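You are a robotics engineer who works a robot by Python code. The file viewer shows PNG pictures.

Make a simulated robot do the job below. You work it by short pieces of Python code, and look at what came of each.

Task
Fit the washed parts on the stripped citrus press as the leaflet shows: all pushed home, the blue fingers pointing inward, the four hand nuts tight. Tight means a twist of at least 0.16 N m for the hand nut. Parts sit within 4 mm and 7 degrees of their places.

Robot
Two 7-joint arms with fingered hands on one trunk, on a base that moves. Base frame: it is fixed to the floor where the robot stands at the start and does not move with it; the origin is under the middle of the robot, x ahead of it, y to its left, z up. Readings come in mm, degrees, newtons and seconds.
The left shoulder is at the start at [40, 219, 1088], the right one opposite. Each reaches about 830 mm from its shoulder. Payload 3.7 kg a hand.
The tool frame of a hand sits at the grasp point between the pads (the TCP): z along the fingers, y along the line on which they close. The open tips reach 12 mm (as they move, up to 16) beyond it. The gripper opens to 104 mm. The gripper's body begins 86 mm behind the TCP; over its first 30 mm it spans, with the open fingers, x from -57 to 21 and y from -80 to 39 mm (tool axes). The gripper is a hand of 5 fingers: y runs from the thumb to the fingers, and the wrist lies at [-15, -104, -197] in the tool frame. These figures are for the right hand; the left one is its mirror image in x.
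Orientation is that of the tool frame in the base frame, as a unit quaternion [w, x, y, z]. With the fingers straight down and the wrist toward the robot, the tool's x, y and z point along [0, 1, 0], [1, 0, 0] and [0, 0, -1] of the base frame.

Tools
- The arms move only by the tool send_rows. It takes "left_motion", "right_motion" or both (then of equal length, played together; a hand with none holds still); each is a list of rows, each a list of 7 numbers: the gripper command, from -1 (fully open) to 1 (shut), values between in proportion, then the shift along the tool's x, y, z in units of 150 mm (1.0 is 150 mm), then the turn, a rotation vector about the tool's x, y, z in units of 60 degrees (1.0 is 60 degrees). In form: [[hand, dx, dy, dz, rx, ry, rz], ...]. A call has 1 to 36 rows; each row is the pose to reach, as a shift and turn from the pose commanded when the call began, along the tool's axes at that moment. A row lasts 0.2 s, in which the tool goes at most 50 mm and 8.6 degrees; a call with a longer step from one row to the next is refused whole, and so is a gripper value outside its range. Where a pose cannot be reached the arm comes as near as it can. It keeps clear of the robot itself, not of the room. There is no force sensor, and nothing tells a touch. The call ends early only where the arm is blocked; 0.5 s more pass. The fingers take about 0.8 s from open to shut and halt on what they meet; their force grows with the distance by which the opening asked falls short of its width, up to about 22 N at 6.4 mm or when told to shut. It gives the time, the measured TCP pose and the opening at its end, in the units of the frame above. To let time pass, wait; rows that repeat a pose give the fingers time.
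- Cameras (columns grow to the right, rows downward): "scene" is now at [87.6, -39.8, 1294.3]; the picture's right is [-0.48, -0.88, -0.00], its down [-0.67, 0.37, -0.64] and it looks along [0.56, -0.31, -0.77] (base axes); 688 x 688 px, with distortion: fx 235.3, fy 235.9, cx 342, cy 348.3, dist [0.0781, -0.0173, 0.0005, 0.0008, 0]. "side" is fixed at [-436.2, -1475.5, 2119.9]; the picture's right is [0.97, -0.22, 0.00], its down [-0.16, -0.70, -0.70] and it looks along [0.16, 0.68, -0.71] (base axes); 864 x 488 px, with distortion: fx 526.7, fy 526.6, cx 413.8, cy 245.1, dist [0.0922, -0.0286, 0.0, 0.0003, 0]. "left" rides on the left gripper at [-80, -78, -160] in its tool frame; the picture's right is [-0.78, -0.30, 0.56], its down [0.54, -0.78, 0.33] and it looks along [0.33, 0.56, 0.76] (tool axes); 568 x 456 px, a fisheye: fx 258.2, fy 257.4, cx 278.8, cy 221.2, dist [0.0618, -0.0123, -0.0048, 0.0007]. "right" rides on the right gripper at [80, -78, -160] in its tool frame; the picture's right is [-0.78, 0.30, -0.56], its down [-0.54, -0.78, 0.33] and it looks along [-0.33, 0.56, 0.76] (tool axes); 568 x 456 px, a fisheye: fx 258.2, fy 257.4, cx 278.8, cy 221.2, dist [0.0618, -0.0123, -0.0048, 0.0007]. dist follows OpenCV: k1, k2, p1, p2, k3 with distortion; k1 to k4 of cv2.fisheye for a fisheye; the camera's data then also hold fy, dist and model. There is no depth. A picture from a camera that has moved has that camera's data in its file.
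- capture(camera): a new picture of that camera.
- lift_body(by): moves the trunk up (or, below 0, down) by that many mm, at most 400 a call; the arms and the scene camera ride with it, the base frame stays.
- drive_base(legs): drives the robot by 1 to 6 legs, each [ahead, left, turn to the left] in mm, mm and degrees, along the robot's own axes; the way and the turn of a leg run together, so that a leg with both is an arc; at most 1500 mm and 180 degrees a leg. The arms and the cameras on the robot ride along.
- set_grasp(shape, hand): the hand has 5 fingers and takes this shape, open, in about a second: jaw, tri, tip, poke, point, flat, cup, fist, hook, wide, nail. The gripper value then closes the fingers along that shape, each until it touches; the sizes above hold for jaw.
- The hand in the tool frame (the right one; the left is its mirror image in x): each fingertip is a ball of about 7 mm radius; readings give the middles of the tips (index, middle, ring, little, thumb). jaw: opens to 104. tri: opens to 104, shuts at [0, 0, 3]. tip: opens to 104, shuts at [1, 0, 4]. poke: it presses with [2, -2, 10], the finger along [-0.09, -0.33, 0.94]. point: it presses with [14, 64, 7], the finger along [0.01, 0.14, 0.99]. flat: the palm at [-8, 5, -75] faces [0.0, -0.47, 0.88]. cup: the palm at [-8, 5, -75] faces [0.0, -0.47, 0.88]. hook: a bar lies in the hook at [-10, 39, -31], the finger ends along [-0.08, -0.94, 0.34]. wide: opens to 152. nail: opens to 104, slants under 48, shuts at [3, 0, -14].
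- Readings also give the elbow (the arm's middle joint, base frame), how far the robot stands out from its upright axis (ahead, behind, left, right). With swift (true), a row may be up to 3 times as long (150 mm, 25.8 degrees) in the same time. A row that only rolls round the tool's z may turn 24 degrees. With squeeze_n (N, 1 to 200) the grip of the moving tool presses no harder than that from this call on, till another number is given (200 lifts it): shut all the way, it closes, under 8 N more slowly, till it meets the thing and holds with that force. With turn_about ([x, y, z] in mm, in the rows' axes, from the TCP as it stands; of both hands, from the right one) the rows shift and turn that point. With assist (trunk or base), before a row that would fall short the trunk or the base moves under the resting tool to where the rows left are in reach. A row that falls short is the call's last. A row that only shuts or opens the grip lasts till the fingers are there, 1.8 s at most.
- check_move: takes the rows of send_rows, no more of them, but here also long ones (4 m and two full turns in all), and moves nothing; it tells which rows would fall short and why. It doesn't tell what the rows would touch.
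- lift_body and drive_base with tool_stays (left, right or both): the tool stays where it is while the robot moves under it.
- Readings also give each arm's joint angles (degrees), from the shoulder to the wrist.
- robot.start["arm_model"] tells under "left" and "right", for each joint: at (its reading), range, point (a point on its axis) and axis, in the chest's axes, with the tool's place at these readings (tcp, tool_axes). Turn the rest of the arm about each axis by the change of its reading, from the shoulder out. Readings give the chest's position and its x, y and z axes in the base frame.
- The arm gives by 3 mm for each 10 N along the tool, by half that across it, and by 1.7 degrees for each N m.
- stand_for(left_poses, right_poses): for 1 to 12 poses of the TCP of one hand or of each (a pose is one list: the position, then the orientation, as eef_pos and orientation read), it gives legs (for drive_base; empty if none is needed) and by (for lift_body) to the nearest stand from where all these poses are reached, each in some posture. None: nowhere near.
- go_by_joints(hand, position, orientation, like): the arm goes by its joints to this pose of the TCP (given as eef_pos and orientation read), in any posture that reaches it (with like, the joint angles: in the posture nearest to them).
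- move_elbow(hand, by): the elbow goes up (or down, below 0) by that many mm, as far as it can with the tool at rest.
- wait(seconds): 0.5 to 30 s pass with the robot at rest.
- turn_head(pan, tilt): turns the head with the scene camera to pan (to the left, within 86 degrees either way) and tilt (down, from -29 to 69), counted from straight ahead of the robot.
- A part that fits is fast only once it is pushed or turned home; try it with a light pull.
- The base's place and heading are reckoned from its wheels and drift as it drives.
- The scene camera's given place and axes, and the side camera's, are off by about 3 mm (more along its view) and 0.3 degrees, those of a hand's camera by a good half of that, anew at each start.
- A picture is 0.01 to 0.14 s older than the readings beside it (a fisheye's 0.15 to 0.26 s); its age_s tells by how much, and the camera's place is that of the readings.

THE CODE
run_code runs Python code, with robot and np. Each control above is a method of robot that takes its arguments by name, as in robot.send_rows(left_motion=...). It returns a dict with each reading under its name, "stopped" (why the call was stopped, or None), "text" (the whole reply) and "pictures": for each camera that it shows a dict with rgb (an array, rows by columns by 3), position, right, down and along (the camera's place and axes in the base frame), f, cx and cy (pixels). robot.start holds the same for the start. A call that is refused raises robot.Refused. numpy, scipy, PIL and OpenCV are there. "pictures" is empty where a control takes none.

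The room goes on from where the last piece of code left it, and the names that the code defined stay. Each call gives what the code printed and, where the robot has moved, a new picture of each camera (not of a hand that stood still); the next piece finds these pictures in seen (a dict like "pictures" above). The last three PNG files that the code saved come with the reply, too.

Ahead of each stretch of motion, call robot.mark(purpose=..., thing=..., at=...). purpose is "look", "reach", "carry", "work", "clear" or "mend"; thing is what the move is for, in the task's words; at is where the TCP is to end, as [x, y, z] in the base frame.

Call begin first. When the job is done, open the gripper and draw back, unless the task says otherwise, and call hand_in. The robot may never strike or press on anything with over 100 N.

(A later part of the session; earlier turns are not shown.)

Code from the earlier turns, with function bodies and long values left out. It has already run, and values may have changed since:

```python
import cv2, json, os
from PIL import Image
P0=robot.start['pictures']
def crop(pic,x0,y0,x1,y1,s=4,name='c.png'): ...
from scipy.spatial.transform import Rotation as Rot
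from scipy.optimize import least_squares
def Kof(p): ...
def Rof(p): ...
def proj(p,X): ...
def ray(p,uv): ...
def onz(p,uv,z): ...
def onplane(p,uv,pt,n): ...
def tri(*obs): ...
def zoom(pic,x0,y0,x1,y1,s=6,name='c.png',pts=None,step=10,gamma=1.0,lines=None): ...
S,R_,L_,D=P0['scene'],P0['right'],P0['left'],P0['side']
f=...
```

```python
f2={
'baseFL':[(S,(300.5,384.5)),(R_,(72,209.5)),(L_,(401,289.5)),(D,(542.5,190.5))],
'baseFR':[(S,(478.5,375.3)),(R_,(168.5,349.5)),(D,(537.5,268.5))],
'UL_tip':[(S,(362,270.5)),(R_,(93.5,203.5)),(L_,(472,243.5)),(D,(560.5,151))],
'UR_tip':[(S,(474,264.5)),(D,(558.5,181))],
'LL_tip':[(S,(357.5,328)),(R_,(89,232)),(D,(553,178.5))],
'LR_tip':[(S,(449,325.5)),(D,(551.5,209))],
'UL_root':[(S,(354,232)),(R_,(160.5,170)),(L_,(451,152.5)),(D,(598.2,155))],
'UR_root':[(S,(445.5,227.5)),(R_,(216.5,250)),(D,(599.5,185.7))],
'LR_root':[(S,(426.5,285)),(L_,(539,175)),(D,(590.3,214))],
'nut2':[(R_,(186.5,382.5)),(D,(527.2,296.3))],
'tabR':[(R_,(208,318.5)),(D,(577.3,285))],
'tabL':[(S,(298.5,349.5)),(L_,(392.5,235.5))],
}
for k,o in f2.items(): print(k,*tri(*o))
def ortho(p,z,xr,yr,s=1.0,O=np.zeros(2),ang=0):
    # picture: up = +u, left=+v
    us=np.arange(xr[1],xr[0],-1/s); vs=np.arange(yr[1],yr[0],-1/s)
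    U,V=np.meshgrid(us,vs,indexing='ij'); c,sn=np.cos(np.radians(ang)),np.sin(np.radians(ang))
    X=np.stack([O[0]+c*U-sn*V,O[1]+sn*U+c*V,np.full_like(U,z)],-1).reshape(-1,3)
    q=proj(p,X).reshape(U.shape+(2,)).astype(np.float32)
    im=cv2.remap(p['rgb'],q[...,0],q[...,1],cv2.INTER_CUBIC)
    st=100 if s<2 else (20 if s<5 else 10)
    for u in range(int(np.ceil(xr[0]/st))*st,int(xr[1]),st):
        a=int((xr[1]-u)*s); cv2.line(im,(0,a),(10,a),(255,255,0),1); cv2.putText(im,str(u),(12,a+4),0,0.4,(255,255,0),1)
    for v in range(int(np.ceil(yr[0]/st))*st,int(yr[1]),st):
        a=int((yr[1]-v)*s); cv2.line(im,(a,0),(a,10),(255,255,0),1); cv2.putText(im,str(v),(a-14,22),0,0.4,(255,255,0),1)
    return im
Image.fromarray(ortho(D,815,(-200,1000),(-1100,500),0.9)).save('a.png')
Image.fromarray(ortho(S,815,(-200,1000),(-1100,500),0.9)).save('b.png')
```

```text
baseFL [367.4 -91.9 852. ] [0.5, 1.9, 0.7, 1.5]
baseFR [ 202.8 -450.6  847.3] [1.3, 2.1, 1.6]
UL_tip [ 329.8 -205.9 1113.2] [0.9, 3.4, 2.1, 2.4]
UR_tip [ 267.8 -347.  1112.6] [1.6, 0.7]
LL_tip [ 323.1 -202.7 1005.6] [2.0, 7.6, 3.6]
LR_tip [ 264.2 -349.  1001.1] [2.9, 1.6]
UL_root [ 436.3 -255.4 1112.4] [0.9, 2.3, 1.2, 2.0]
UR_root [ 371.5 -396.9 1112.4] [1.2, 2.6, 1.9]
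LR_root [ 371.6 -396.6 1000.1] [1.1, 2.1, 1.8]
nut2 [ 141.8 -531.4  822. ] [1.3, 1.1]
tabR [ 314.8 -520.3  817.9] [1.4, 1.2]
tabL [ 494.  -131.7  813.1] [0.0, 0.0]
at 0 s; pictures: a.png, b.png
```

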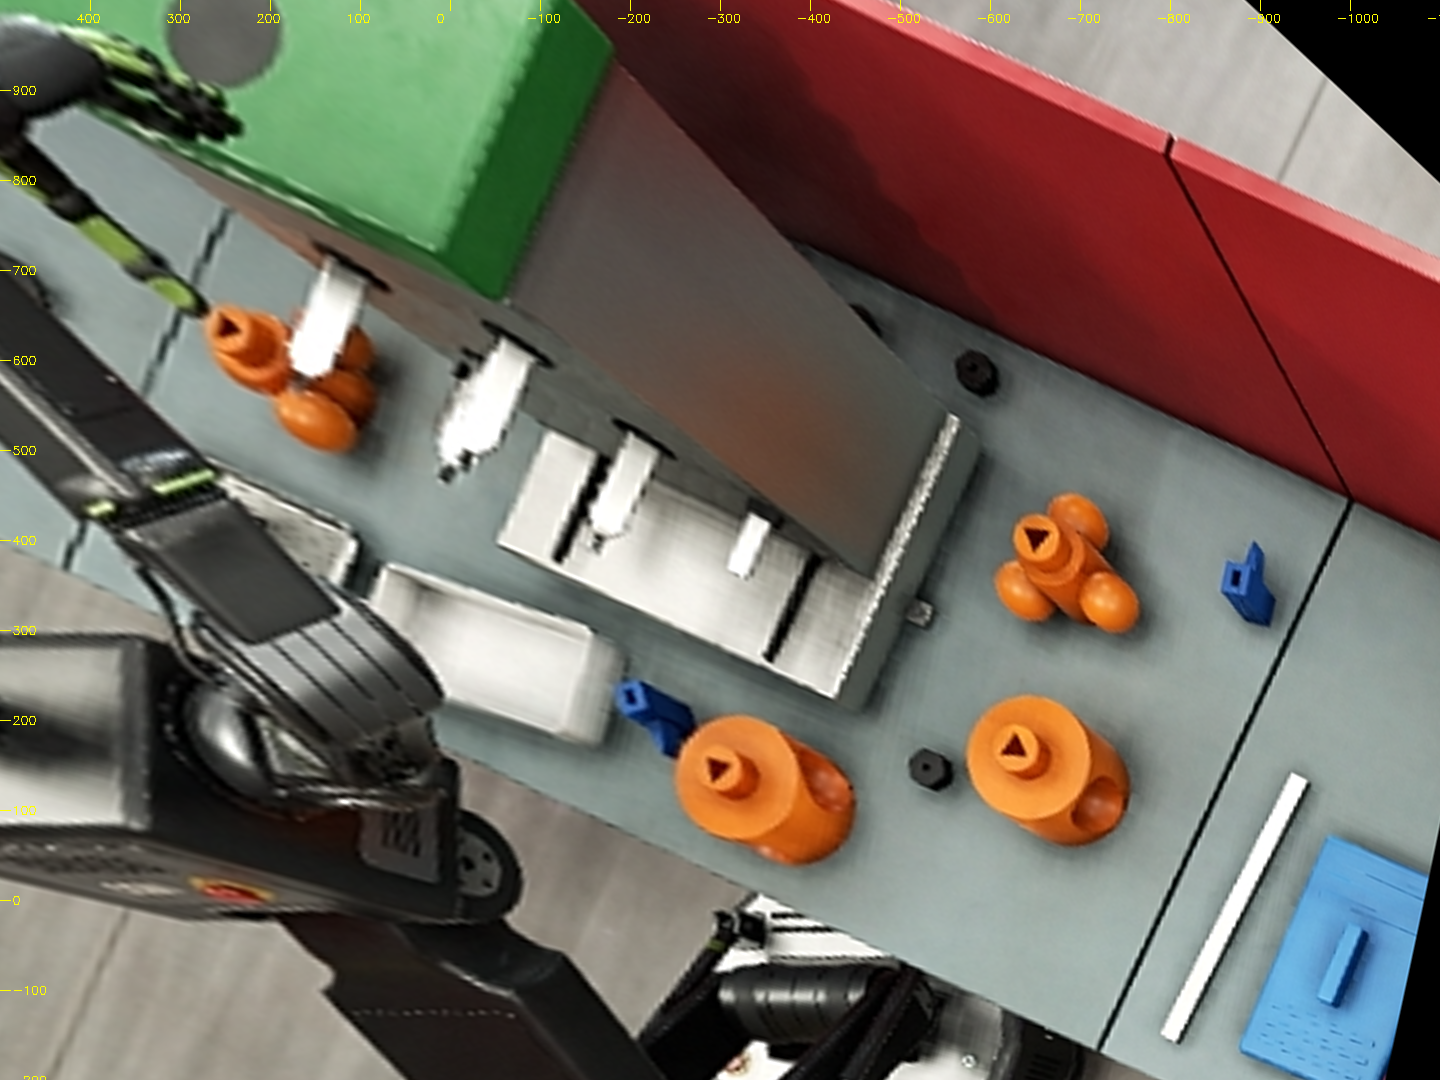

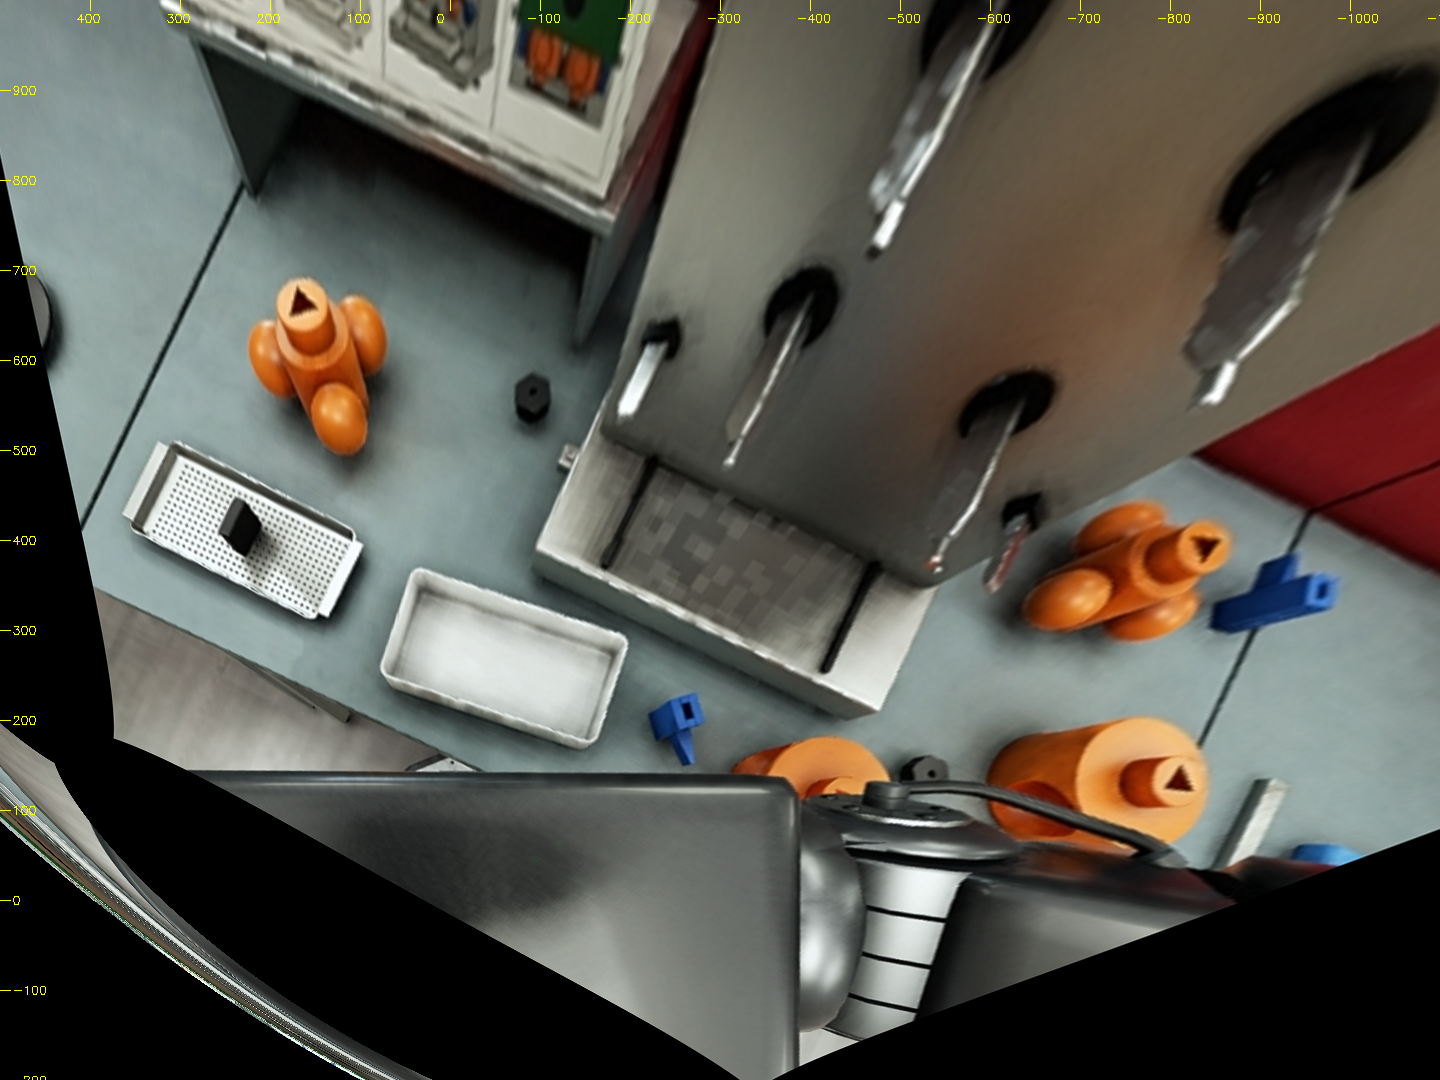

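```python
def avgcap(cam,n=6):
    ims=[];p=None
    for i in range(n):
        r=robot.capture(camera=cam); p=r['pictures'][cam]; ims.append(p['rgb'].astype(np.float32))
    p=dict(p); p['rgb']=np.clip(np.mean(ims,0)+.5,0,255).astype(np.uint8); return p
D=avgcap('side'); S=avgcap('scene'); R_=avgcap('right'); L_=avgcap('left')
zoom(D,620,220,720,320,12,'a.png',gamma=0.6)
zoom(S,130,222,280,292,10,'b.png')
zoom(D,340,130,520,380,5,'c.png',gamma=0.7)
```

```text
at 0 s; pictures: a.png, b.png, c.png
```

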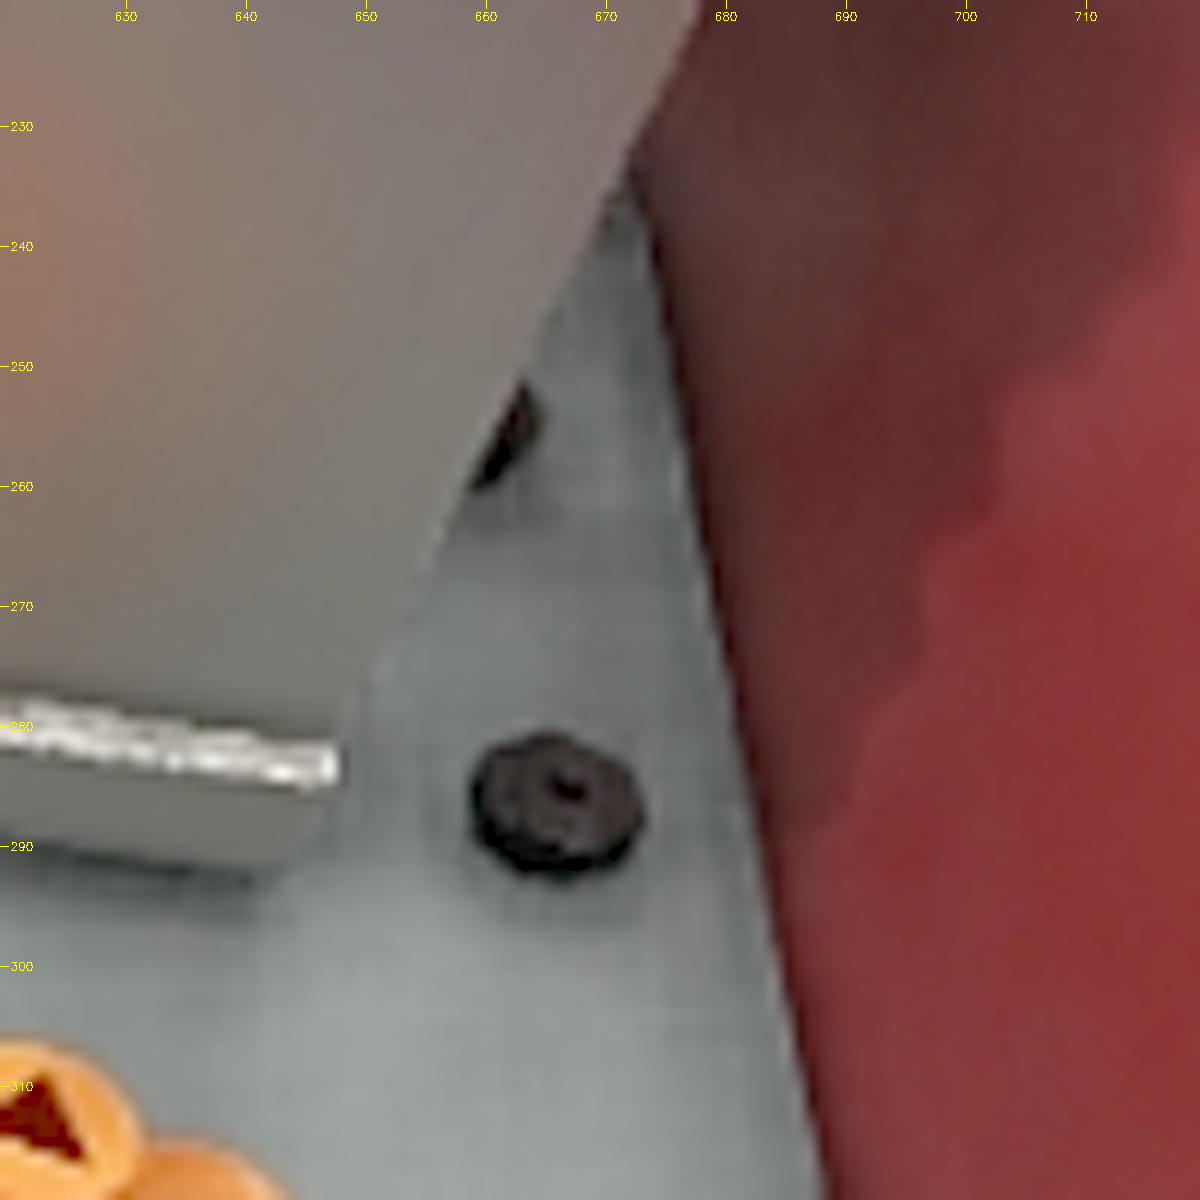

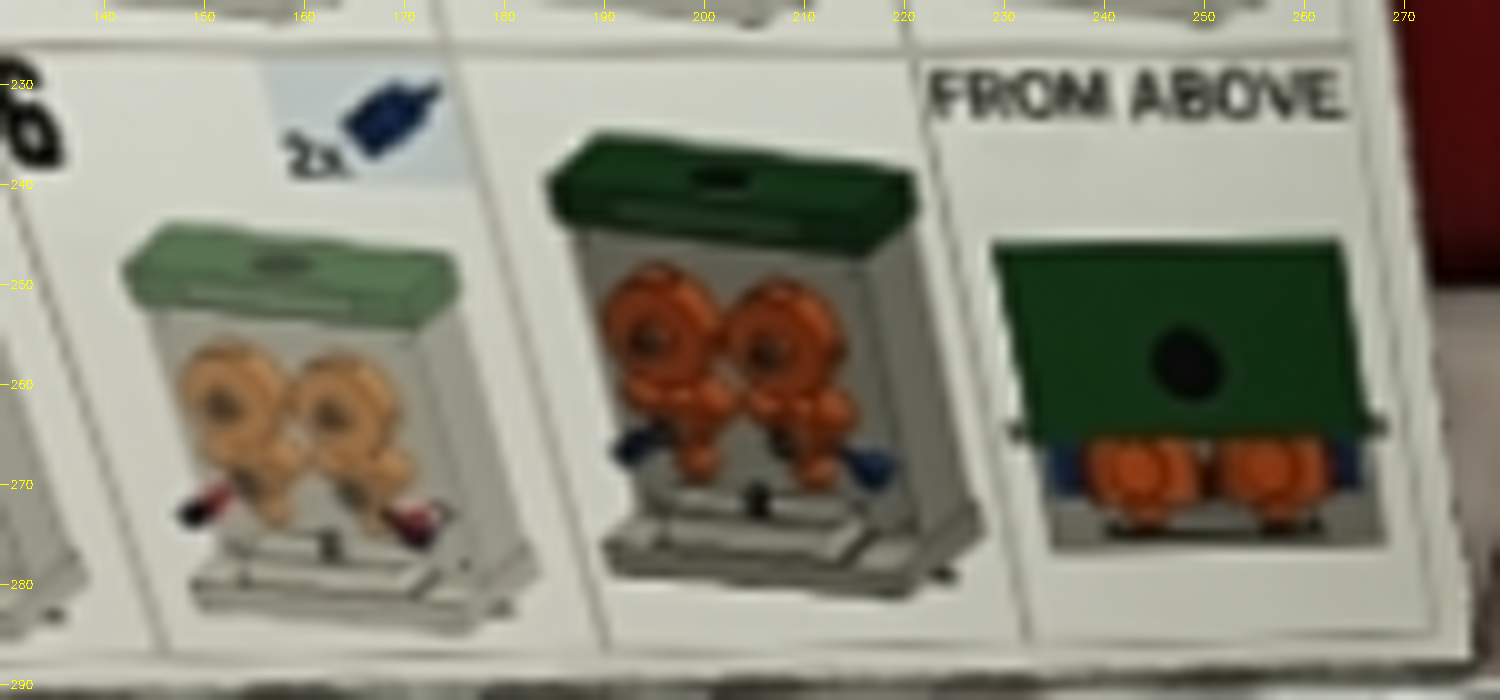

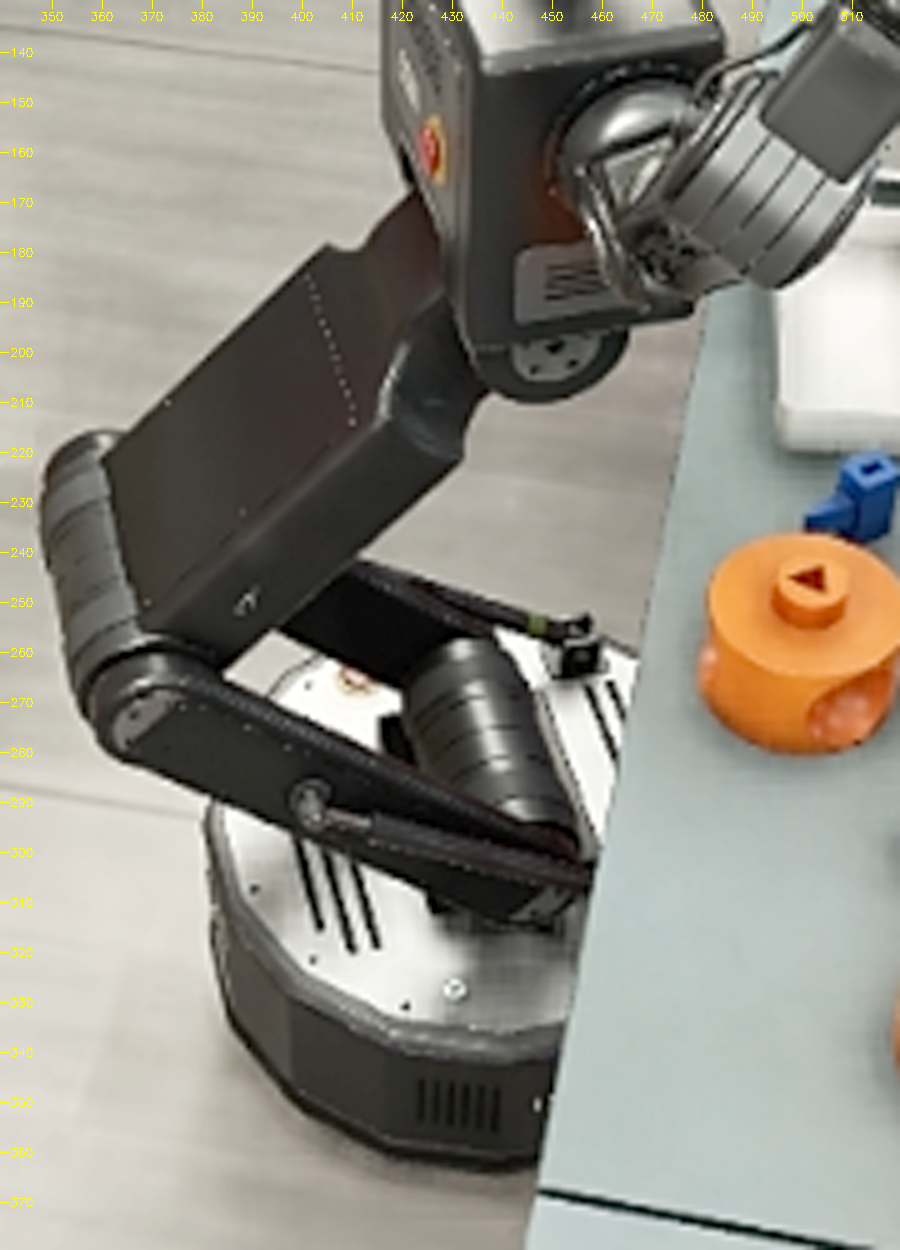

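```python
zoom(S,245,60,345,180,8,'a.png',gamma=0.8)
zoom(S,510,60,610,180,8,'b.png',gamma=0.8)
zoom(D,590,80,720,200,9,'c.png')
```

```text
at 0 s; pictures: a.png, b.png, c.png
```

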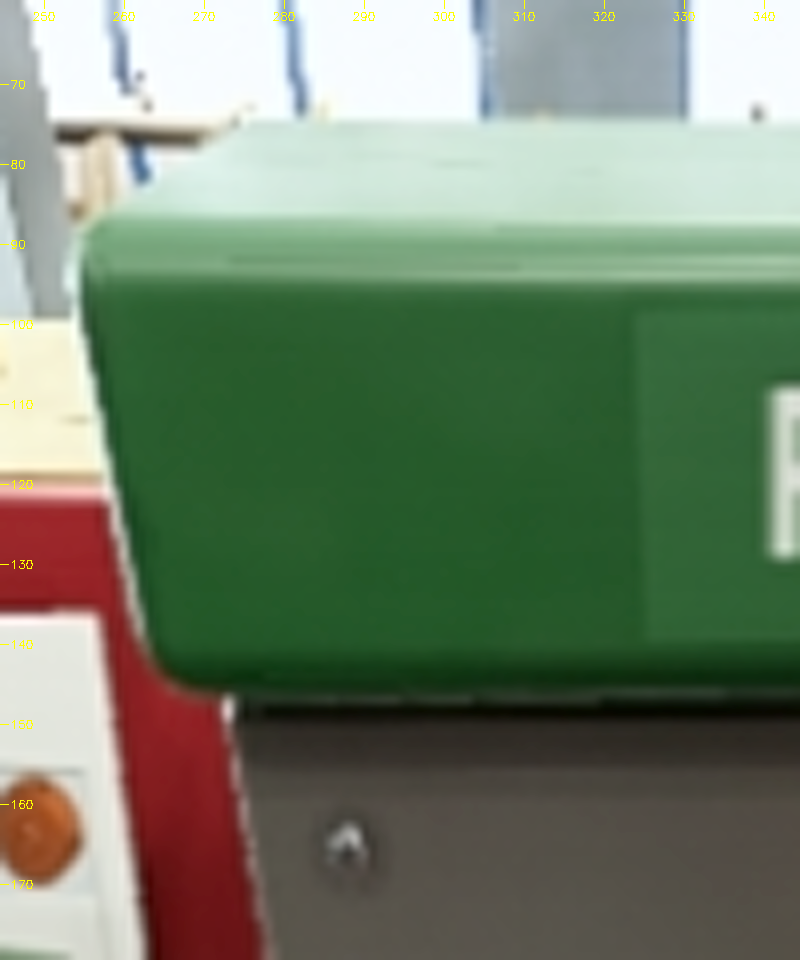

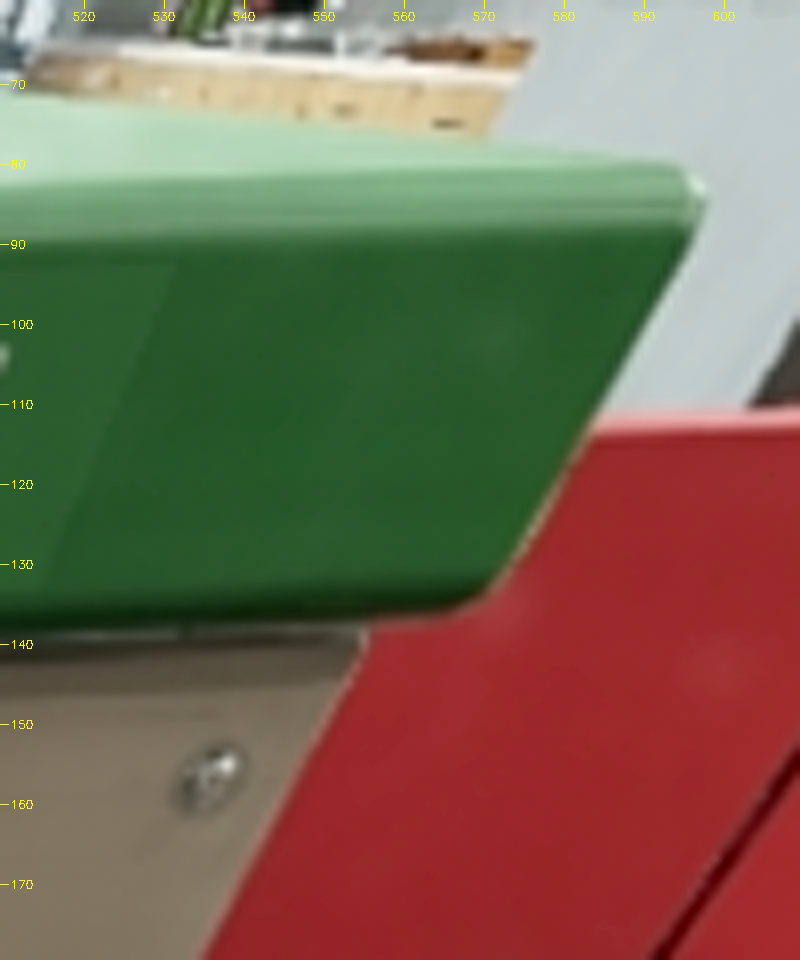

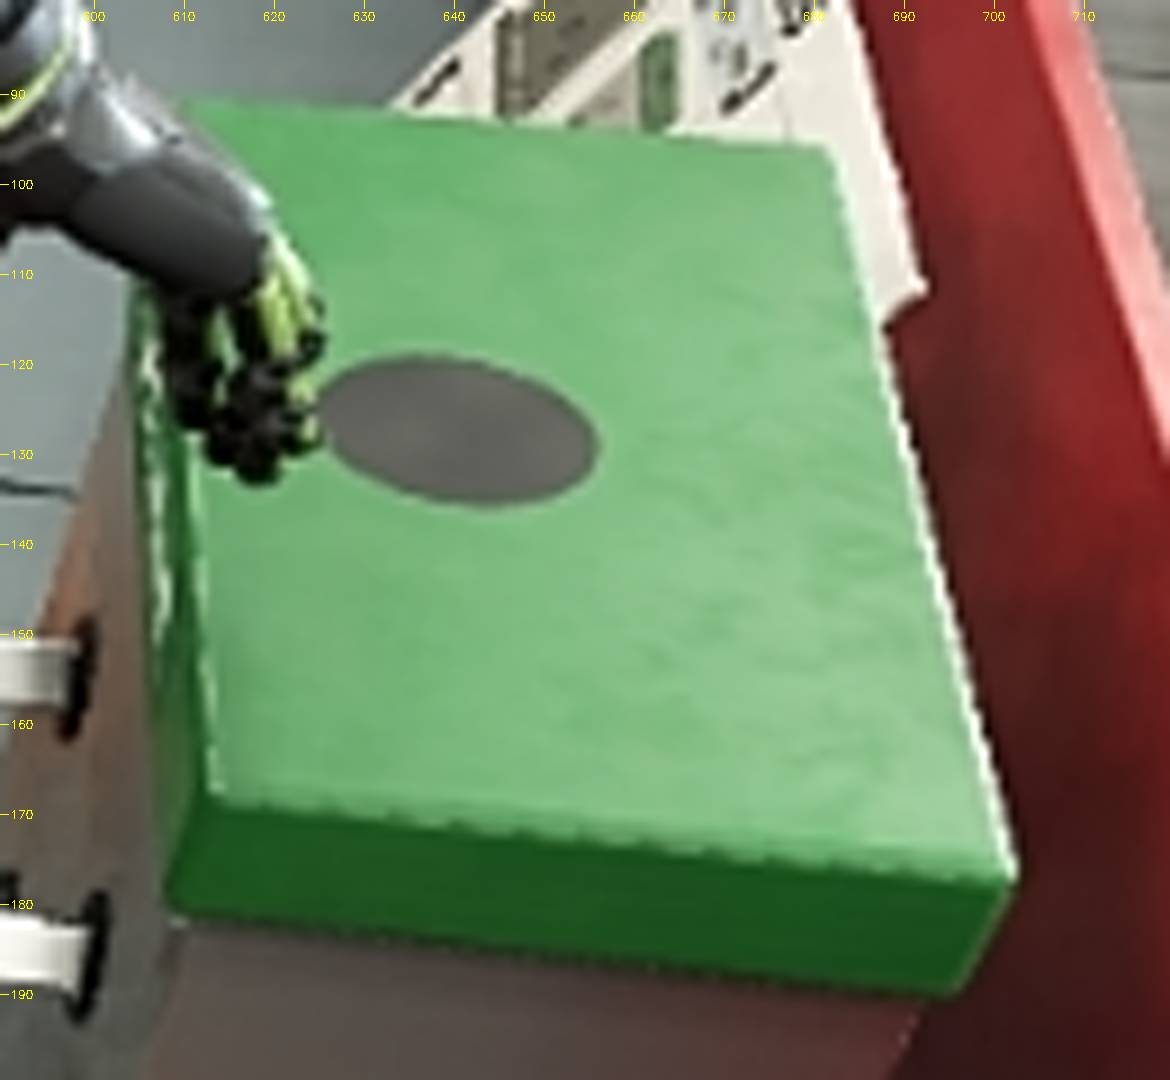

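```python
zoom(R_,70,290,345,450,5,'a.png')
zoom(D,470,210,680,410,6,'b.png')
zoom(S,30,325,440,505,3,'c.png',step=20)
```

```text
at 0 s; pictures: a.png, b.png, c.png
```

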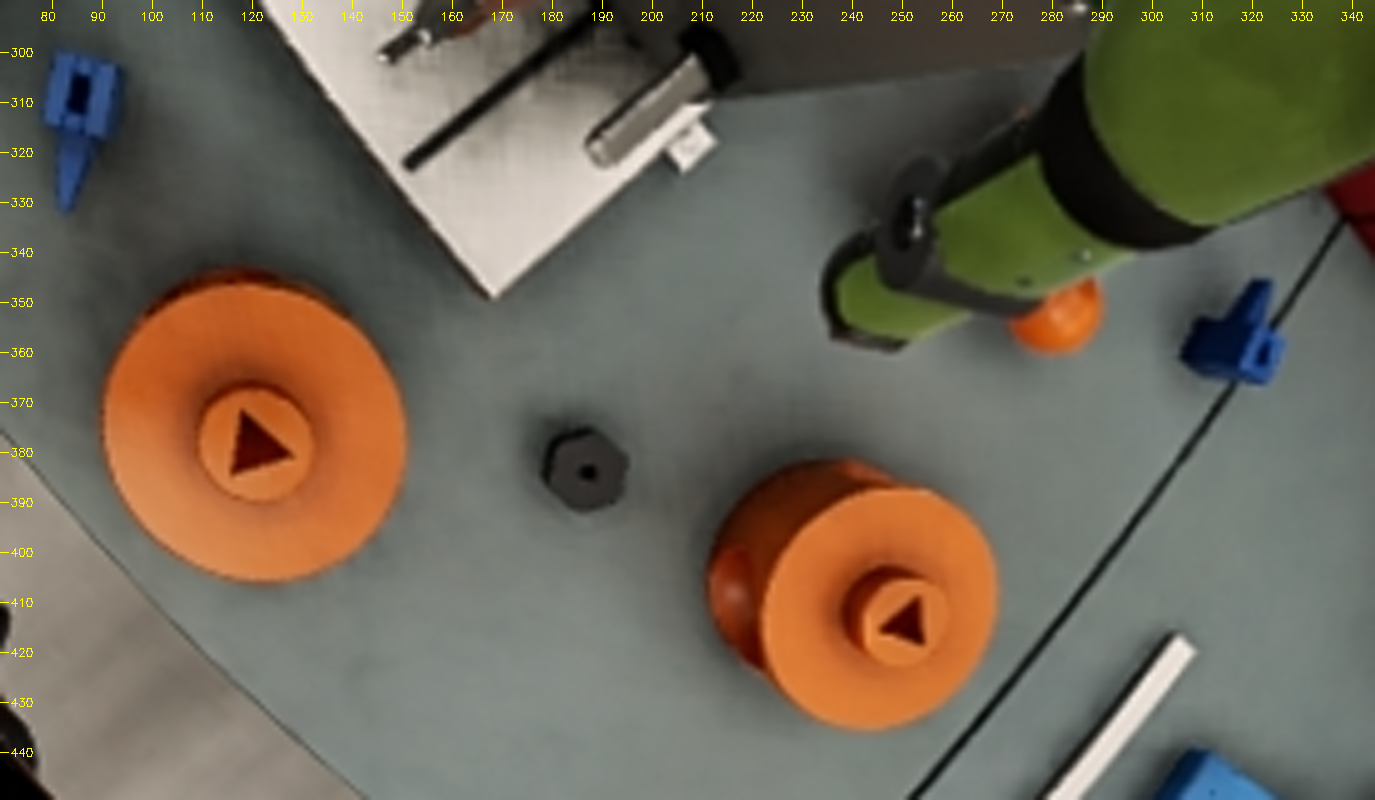

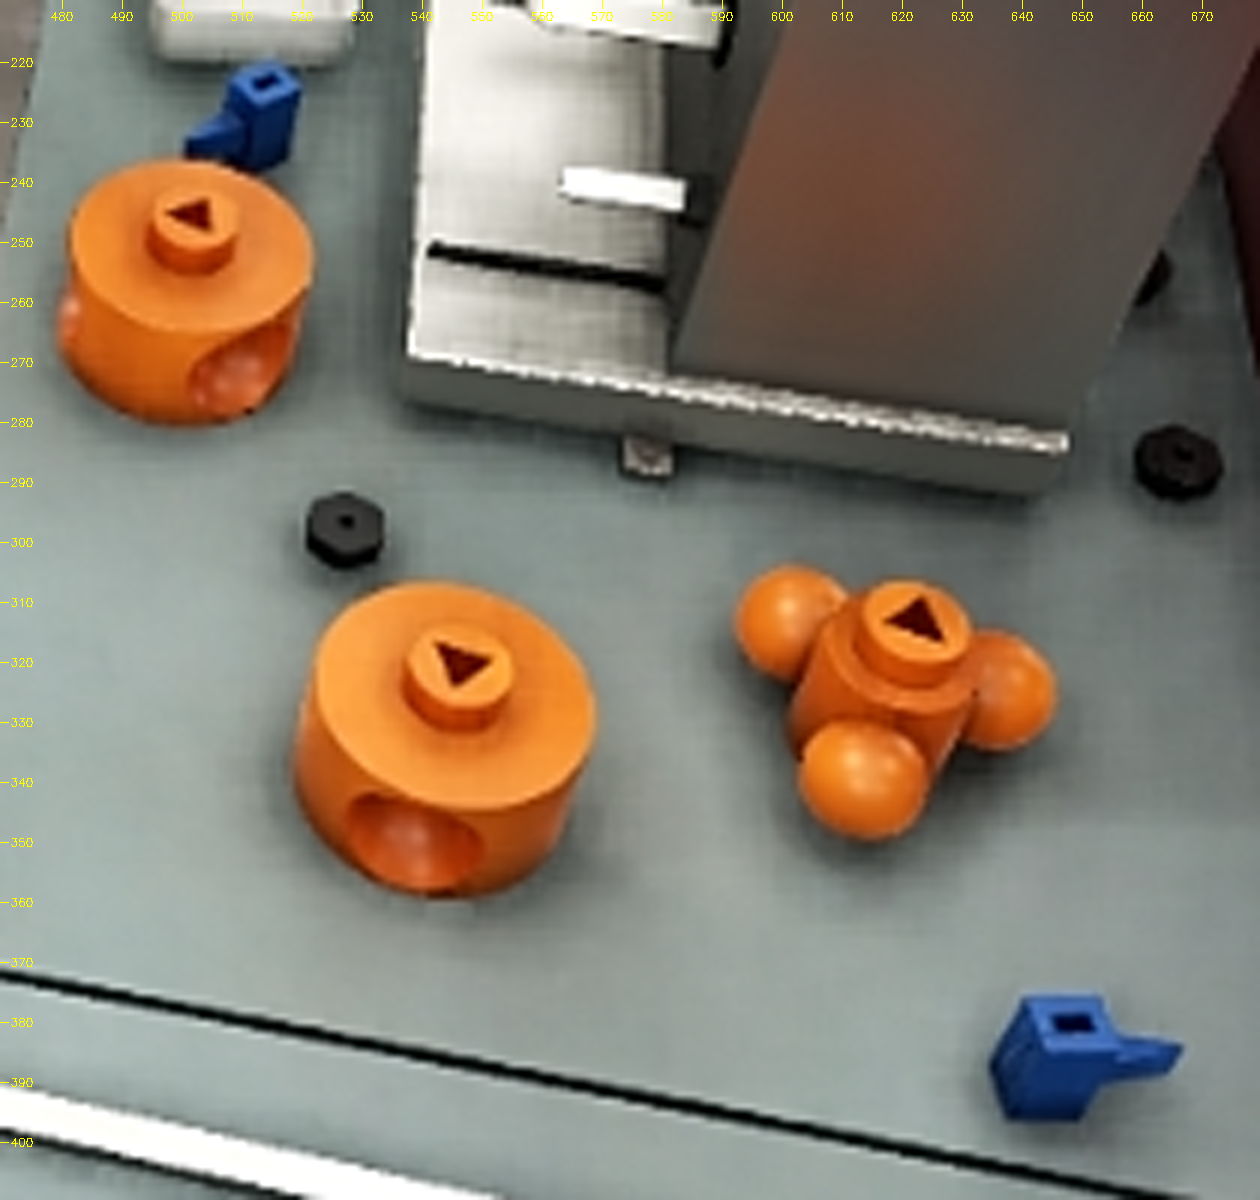

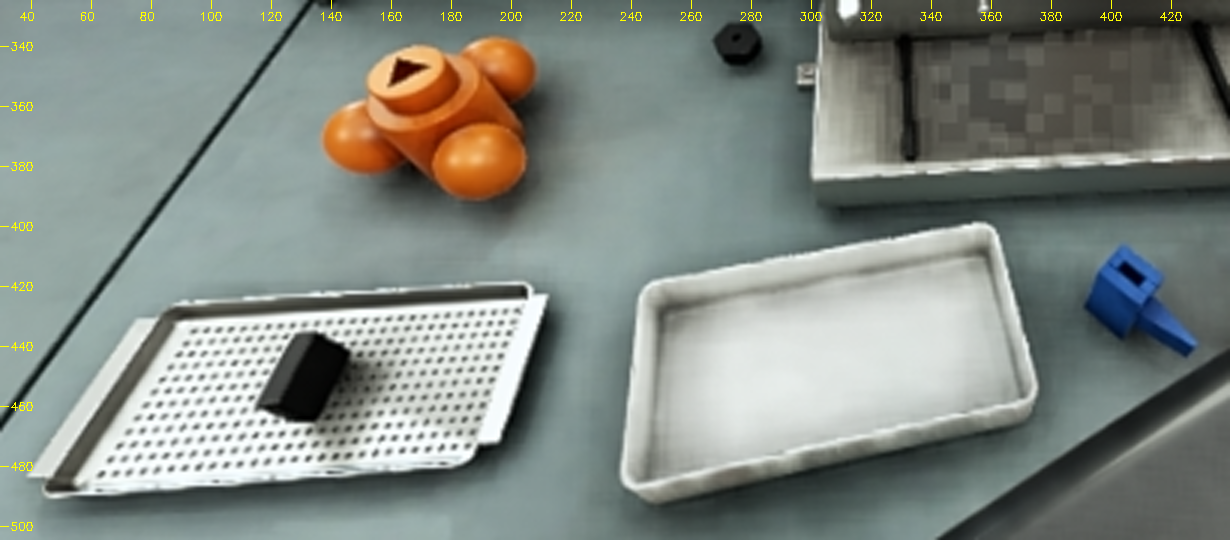

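```python
zoom(S,470,270,660,410,7,'a.png')
zoom(R_,0,80,140,310,5,'b.png')
zoom(L_,235,205,490,390,5,'c.png')
```

```text
at 0 s; pictures: a.png, b.png, c.png
```

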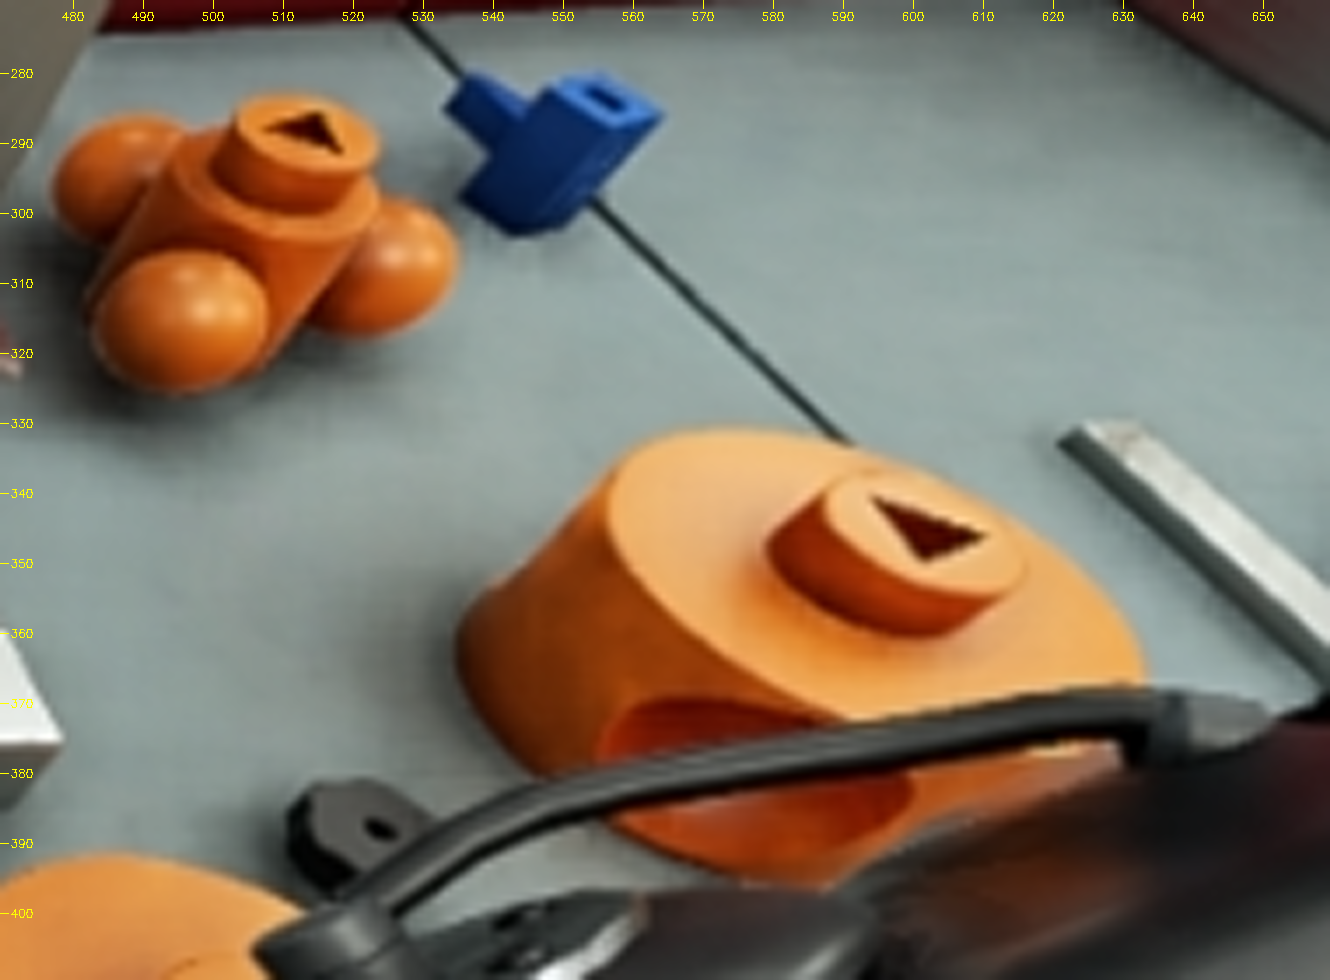

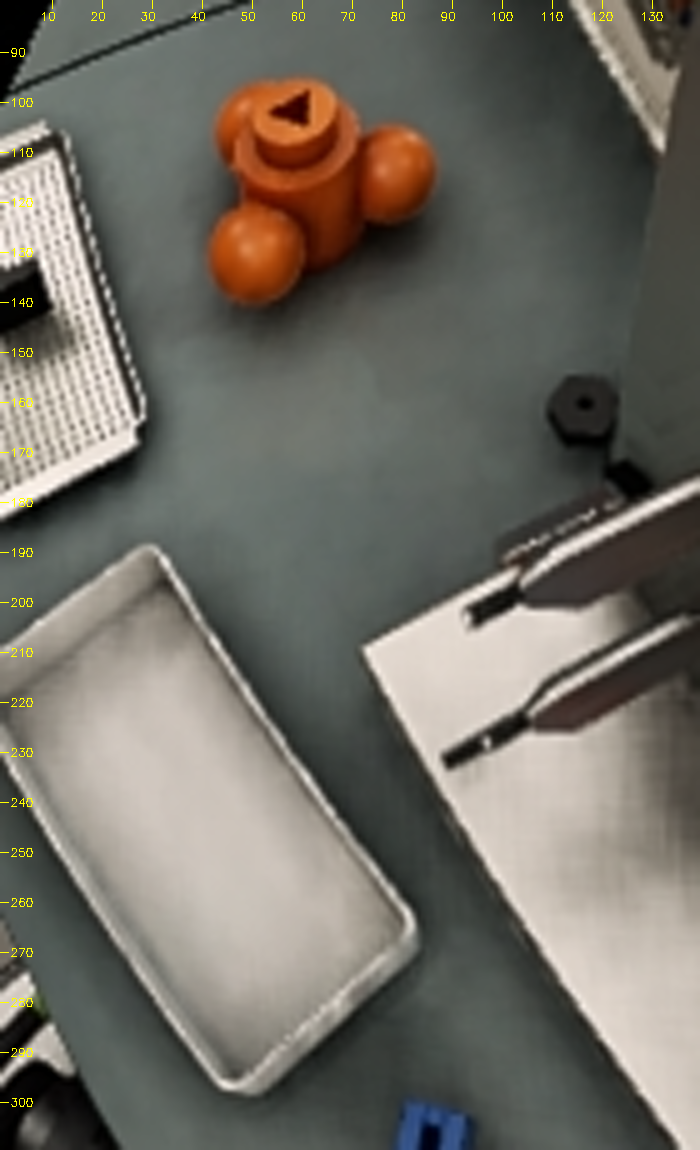

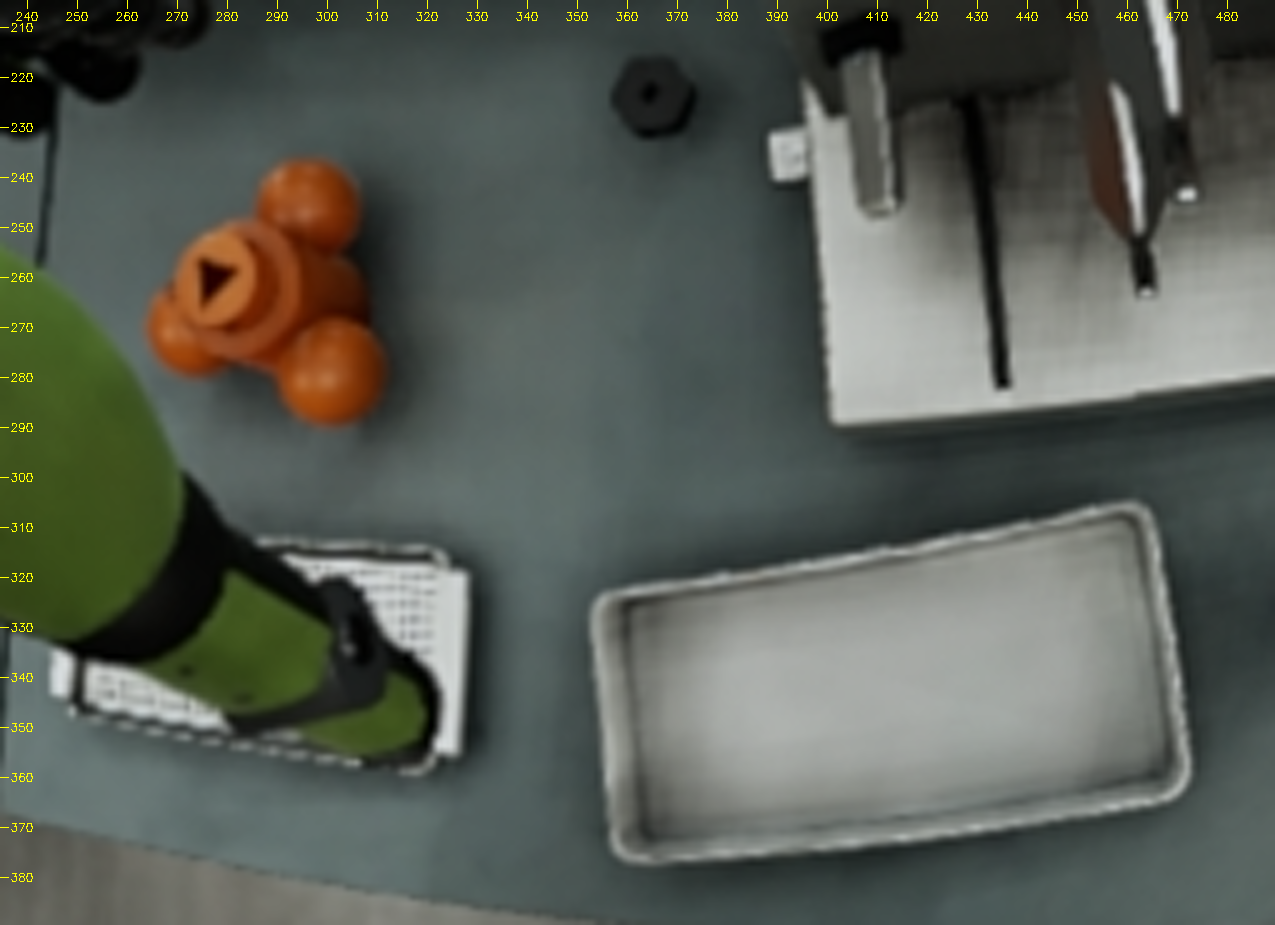

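```python
def corr(p,c):
    # c: 3 shift in camera axes (mm), 3 rotvec in camera axes (deg)
    q=dict(p); Rm=Rof(p); q['position']=p['position']+Rm@c[:3]
    R2=Rm@Rot.from_rotvec(np.radians(c[3:])).as_matrix()
    q['right'],q['down'],q['along']=R2[:,0],R2[:,1],R2[:,2]; return q
def Rz(a): return Rot.from_euler('z',a,degrees=True).as_matrix()
cams0={'S':S,'R':R_,'L':L_,'D':D}
obs_m={ # model points
'baseFL':{'S':(300.3,384.5),'R':(72,209.5),'L':(400.8,289.7),'D':(542.5,190.5)},
'baseFR':{'S':(478.7,375.3),'R':(168.4,349.6),'D':(537.5,268.7)},
'baseBR':{'D':(647.6,284.7)},
'ULt':{'S':(362,270.3),'R':(93.5,203.5),'L':(472,243.7),'D':(560.5,151)},
'URt':{'S':(474,264.3),'R':(146.5,301)},
'LLt':{'S':(357.5,327.8),'L':(464,263),'D':(553.3,178.4)},
'LRt':{'S':(446,324.5),'L':(559.5,247),'D':(551.5,209)},
'ULr':{'S':(354,231.7),'R':(160.5,170),'L':(451,152.5),'D':(598.2,155)},
'URr':{'S':(445.7,227.7),'R':(216.5,250),'D':(599.6,185.7)},
'LLr':{'S':(351.6,288),'R':(150.3,198.5)},
'LRr':{'S':(426.5,285),'L':(539,175),'D':(590.3,214)},
'scL':{'S':(287.8,165.2),'L':(360,127.3)},
'scR':{'S':(535.5,156.8)},
'tabR':{'R':(208,318.5),'D':(577.3,285.3)},
'tabL':{'S':(298.5,349.5),'L':(392.5,235.5)},
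'pegLt':{'S':(312.5,329.3),'L':(410.5,246.3)},
'pegRt':{'S':(470.3,321.8),'R':(189.7,320.5),'D':(563.3,239.6)},
}
obs_f={
'nut1':{'S':(275.7,336.7),'R':(116.7,160.3),'L':(364.7,223)},
'nut2':{'S':(523.9,387.8),'R':(187.3,384),'D':(527.4,296.6)},
'd2a':{'S':(593.8,340.3),'R':(254.2,408.2),'D':(542.3,316.5)},
'd2b':{'S':(610.8,346.3),'R':(254.5,419),'D':(546,324)},
'd2c':{'S':(601.5,350),'R':(245.2,414.5),'D':(551.8,318.8)},
'b2':{'S':(555.8,283.8),'R':(322.7,360.5),'D':(648.6,380)},
'b1':{'S':(406.7,414.2),'R':(85.3,308.3),'L':(508,325),'D':(514,223.2)},
'rL':{'S':(164.8,348.3),'R':(58.7,101.3),'L':(277,260.3),'D':(568.3,138.3)},
'rR':{'S':(513.8,288.6),'D':(622.7,313.7)},
'd1':{'R':(120.5,378.7),'D':(502.2,245.7)},
'rLb1':{'S':(189.3,378.5),'R':(51,130.6),'L':(301,278.7),'D':(554.7,155.3)},
}
names=['x0','y0','hd','a','zU','zL','ut','ub','wb','zb','ubb','sv','sz','tu','tv','tz','pu','pv','pz']
x0=[404,-326,-24.6,78,1112,1001,-118,-130,197,849,197,165,1200,28,213,815,-68,162,954]
def modelpts(m):
    x0,y0,hd,a,zU,zL,ut,ub,wb,zb,ubb,sv,sz,tu,tv,tz,pu,pv,pz=m
    return {'baseFL':(ub,wb,zb),'baseFR':(ub,-wb,zb),'baseBR':(ubb,-wb,zb),'ULt':(ut,a,zU),'URt':(ut,-a,zU),'LLt':(ut,a,zL),'LRt':(ut,-a,zL),
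     'ULr':(0,a,zU),'URr':(0,-a,zU),'LLr':(0,a,zL),'LRr':(0,-a,zL),'scL':(0,sv,sz),'scR':(0,-sv,sz),'tabL':(tu,tv,tz),'tabR':(tu,-tv,tz),'pegLt':(pu,pv,pz),'pegRt':(pu,-pv,pz)}
fk_=list(obs_f); ck=list(cams0)
F0=np.concatenate([tri(*[(cams0[c],uv) for c,uv in obs_f[k].items()])[0] for k in fk_])
sig={'S':(3,.3),'D':(3,.3),'R':(1.8,.2),'L':(1.8,.2)}
def res(x,show=False):
    m=x[:len(names)]; cc=x[len(names):len(names)+24].reshape(4,6); F=x[len(names)+24:].reshape(-1,3)
    cs={c:corr(cams0[c],cc[i]) for i,c in enumerate(ck)}; r=[]
    mp=modelpts(m)
    for k,o in obs_m.items():
        X=Rz(m[2])@np.array(mp[k])+[m[0],m[1],0]
        for c,uv in o.items():
            e=proj(cs[c],X)[0]-uv; r+=list(e/.4)
            if show and np.abs(e).max()>.7: print(k,c,e)
    for k,X in zip(fk_,F):
        for c,uv in obs_f[k].items():
            e=proj(cs[c],X)[0]-uv; r+=list(e/.4)
            if show and np.abs(e).max()>.7: print(k,c,e)
    for i,c in enumerate(ck): r+=list(cc[i,:3]/sig[c][0])+list(cc[i,3:]/sig[c][1])
    return np.array(r)
sol=least_squares(res,np.concatenate([x0,np.zeros(24),F0]),loss='soft_l1')
res(sol.x,True); M=dict(zip(names,sol.x)); print({k:round(v,1) for k,v in M.items()})
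CC=dict(zip(ck,sol.x[len(names):len(names)+24].reshape(4,6))); print({k:np.round(v,2).tolist() for k,v in CC.items()})
PF=np.array([M['x0'],M['y0'],M['hd']])
def toP(X,pf=None):
    pf=PF if pf is None else pf
    return (np.array(X,float)-[pf[0],pf[1],0])@Rz(pf[2])
def toB(X,pf=None):
    pf=PF if pf is None else pf
    return np.array(X,float)@Rz(pf[2]).T+[pf[0],pf[1],0]
FP={k:toP(X) for k,X in zip(fk_,sol.x[len(names)+24:].reshape(-1,3))}
for k,X in FP.items(): print(k,X)
def camP(p,c,pf=None):
    # corrected camera expressed in the press frame
    pf=PF if pf is None else pf
    q=corr(p,c); q['position']=toP(q['position'],pf)
    for k in('right','down','along'): q[k]=q[k]@Rz(pf[2])
    return q
Sp,Rp,Lp,Dp=[camP(cams0[c],CC[c]) for c in 'SRLD']
print('robot',toP([-3.2,3.8,0]))
```

```text
ULt D [-0.8 -0.2]
URt R [ 8.2 -4.3]
pegRt D [0.8 0.2]
d2a R [-2.1  0.2]
d2a D [8.8 0.1]
d2c R [1.3 0.6]
d2c D [-8.6 -0.1]
b1 S [0.3 0.9]
{'x0': np.float64(401.1), 'y0': np.float64(-326.3), 'hd': np.float64(-24.9), 'a': np.float64(78.0), 'zU': np.float64(1114.1), 'zL': np.float64(1001.9), 'ut': np.float64(-117.7), 'ub': np.float64(-130.4), 'wb': np.float64(197.7), 'zb': np.float64(849.4), 'ubb': np.float64(201.1), 'sv': np.float64(172.2), 'sz': np.float64(1201.9), 'tu': np.float64(1.3), 'tv': np.float64(213.1), 'tz': np.float64(814.2), 'pu': np.float64(-68.4), 'pv': np.float64(161.1), 'pz': np.float64(955.6)}
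{'S': [3.28, 4.75, -4.49, 0.45, -0.05, -0.38], 'R': [1.17, -2.29, 1.31, -0.12, -0.0, 0.05], 'L': [0.24, -0.07, 0.34, -0.16, 0.2, -0.25], 'D': [-2.93, -0.89, 0.67, -0.06, -0.13, 0.09]}
nut1 [ 38.9 275.8 827.6]
nut2 [-151.7 -298.9  822.6]
d2a [ -91.4 -428.6  905.5]
d2b [-105.7 -455.3  901.4]
d2c [-111.6 -434.3  897.3]
b2 [ 167.  -547.8  861.5]
b1 [-220.3  -13.3  863.4]
rL [-52.3 478.2 901.7]
rR [ 104.7 -371.2  900.3]
d1 [-251.6 -169.3  899.2]
rLb1 [-91.2 444.  840.3]
robot [-505.6  129.6    0. ]
at 0 s; pictures: none, as the robot has not moved
```

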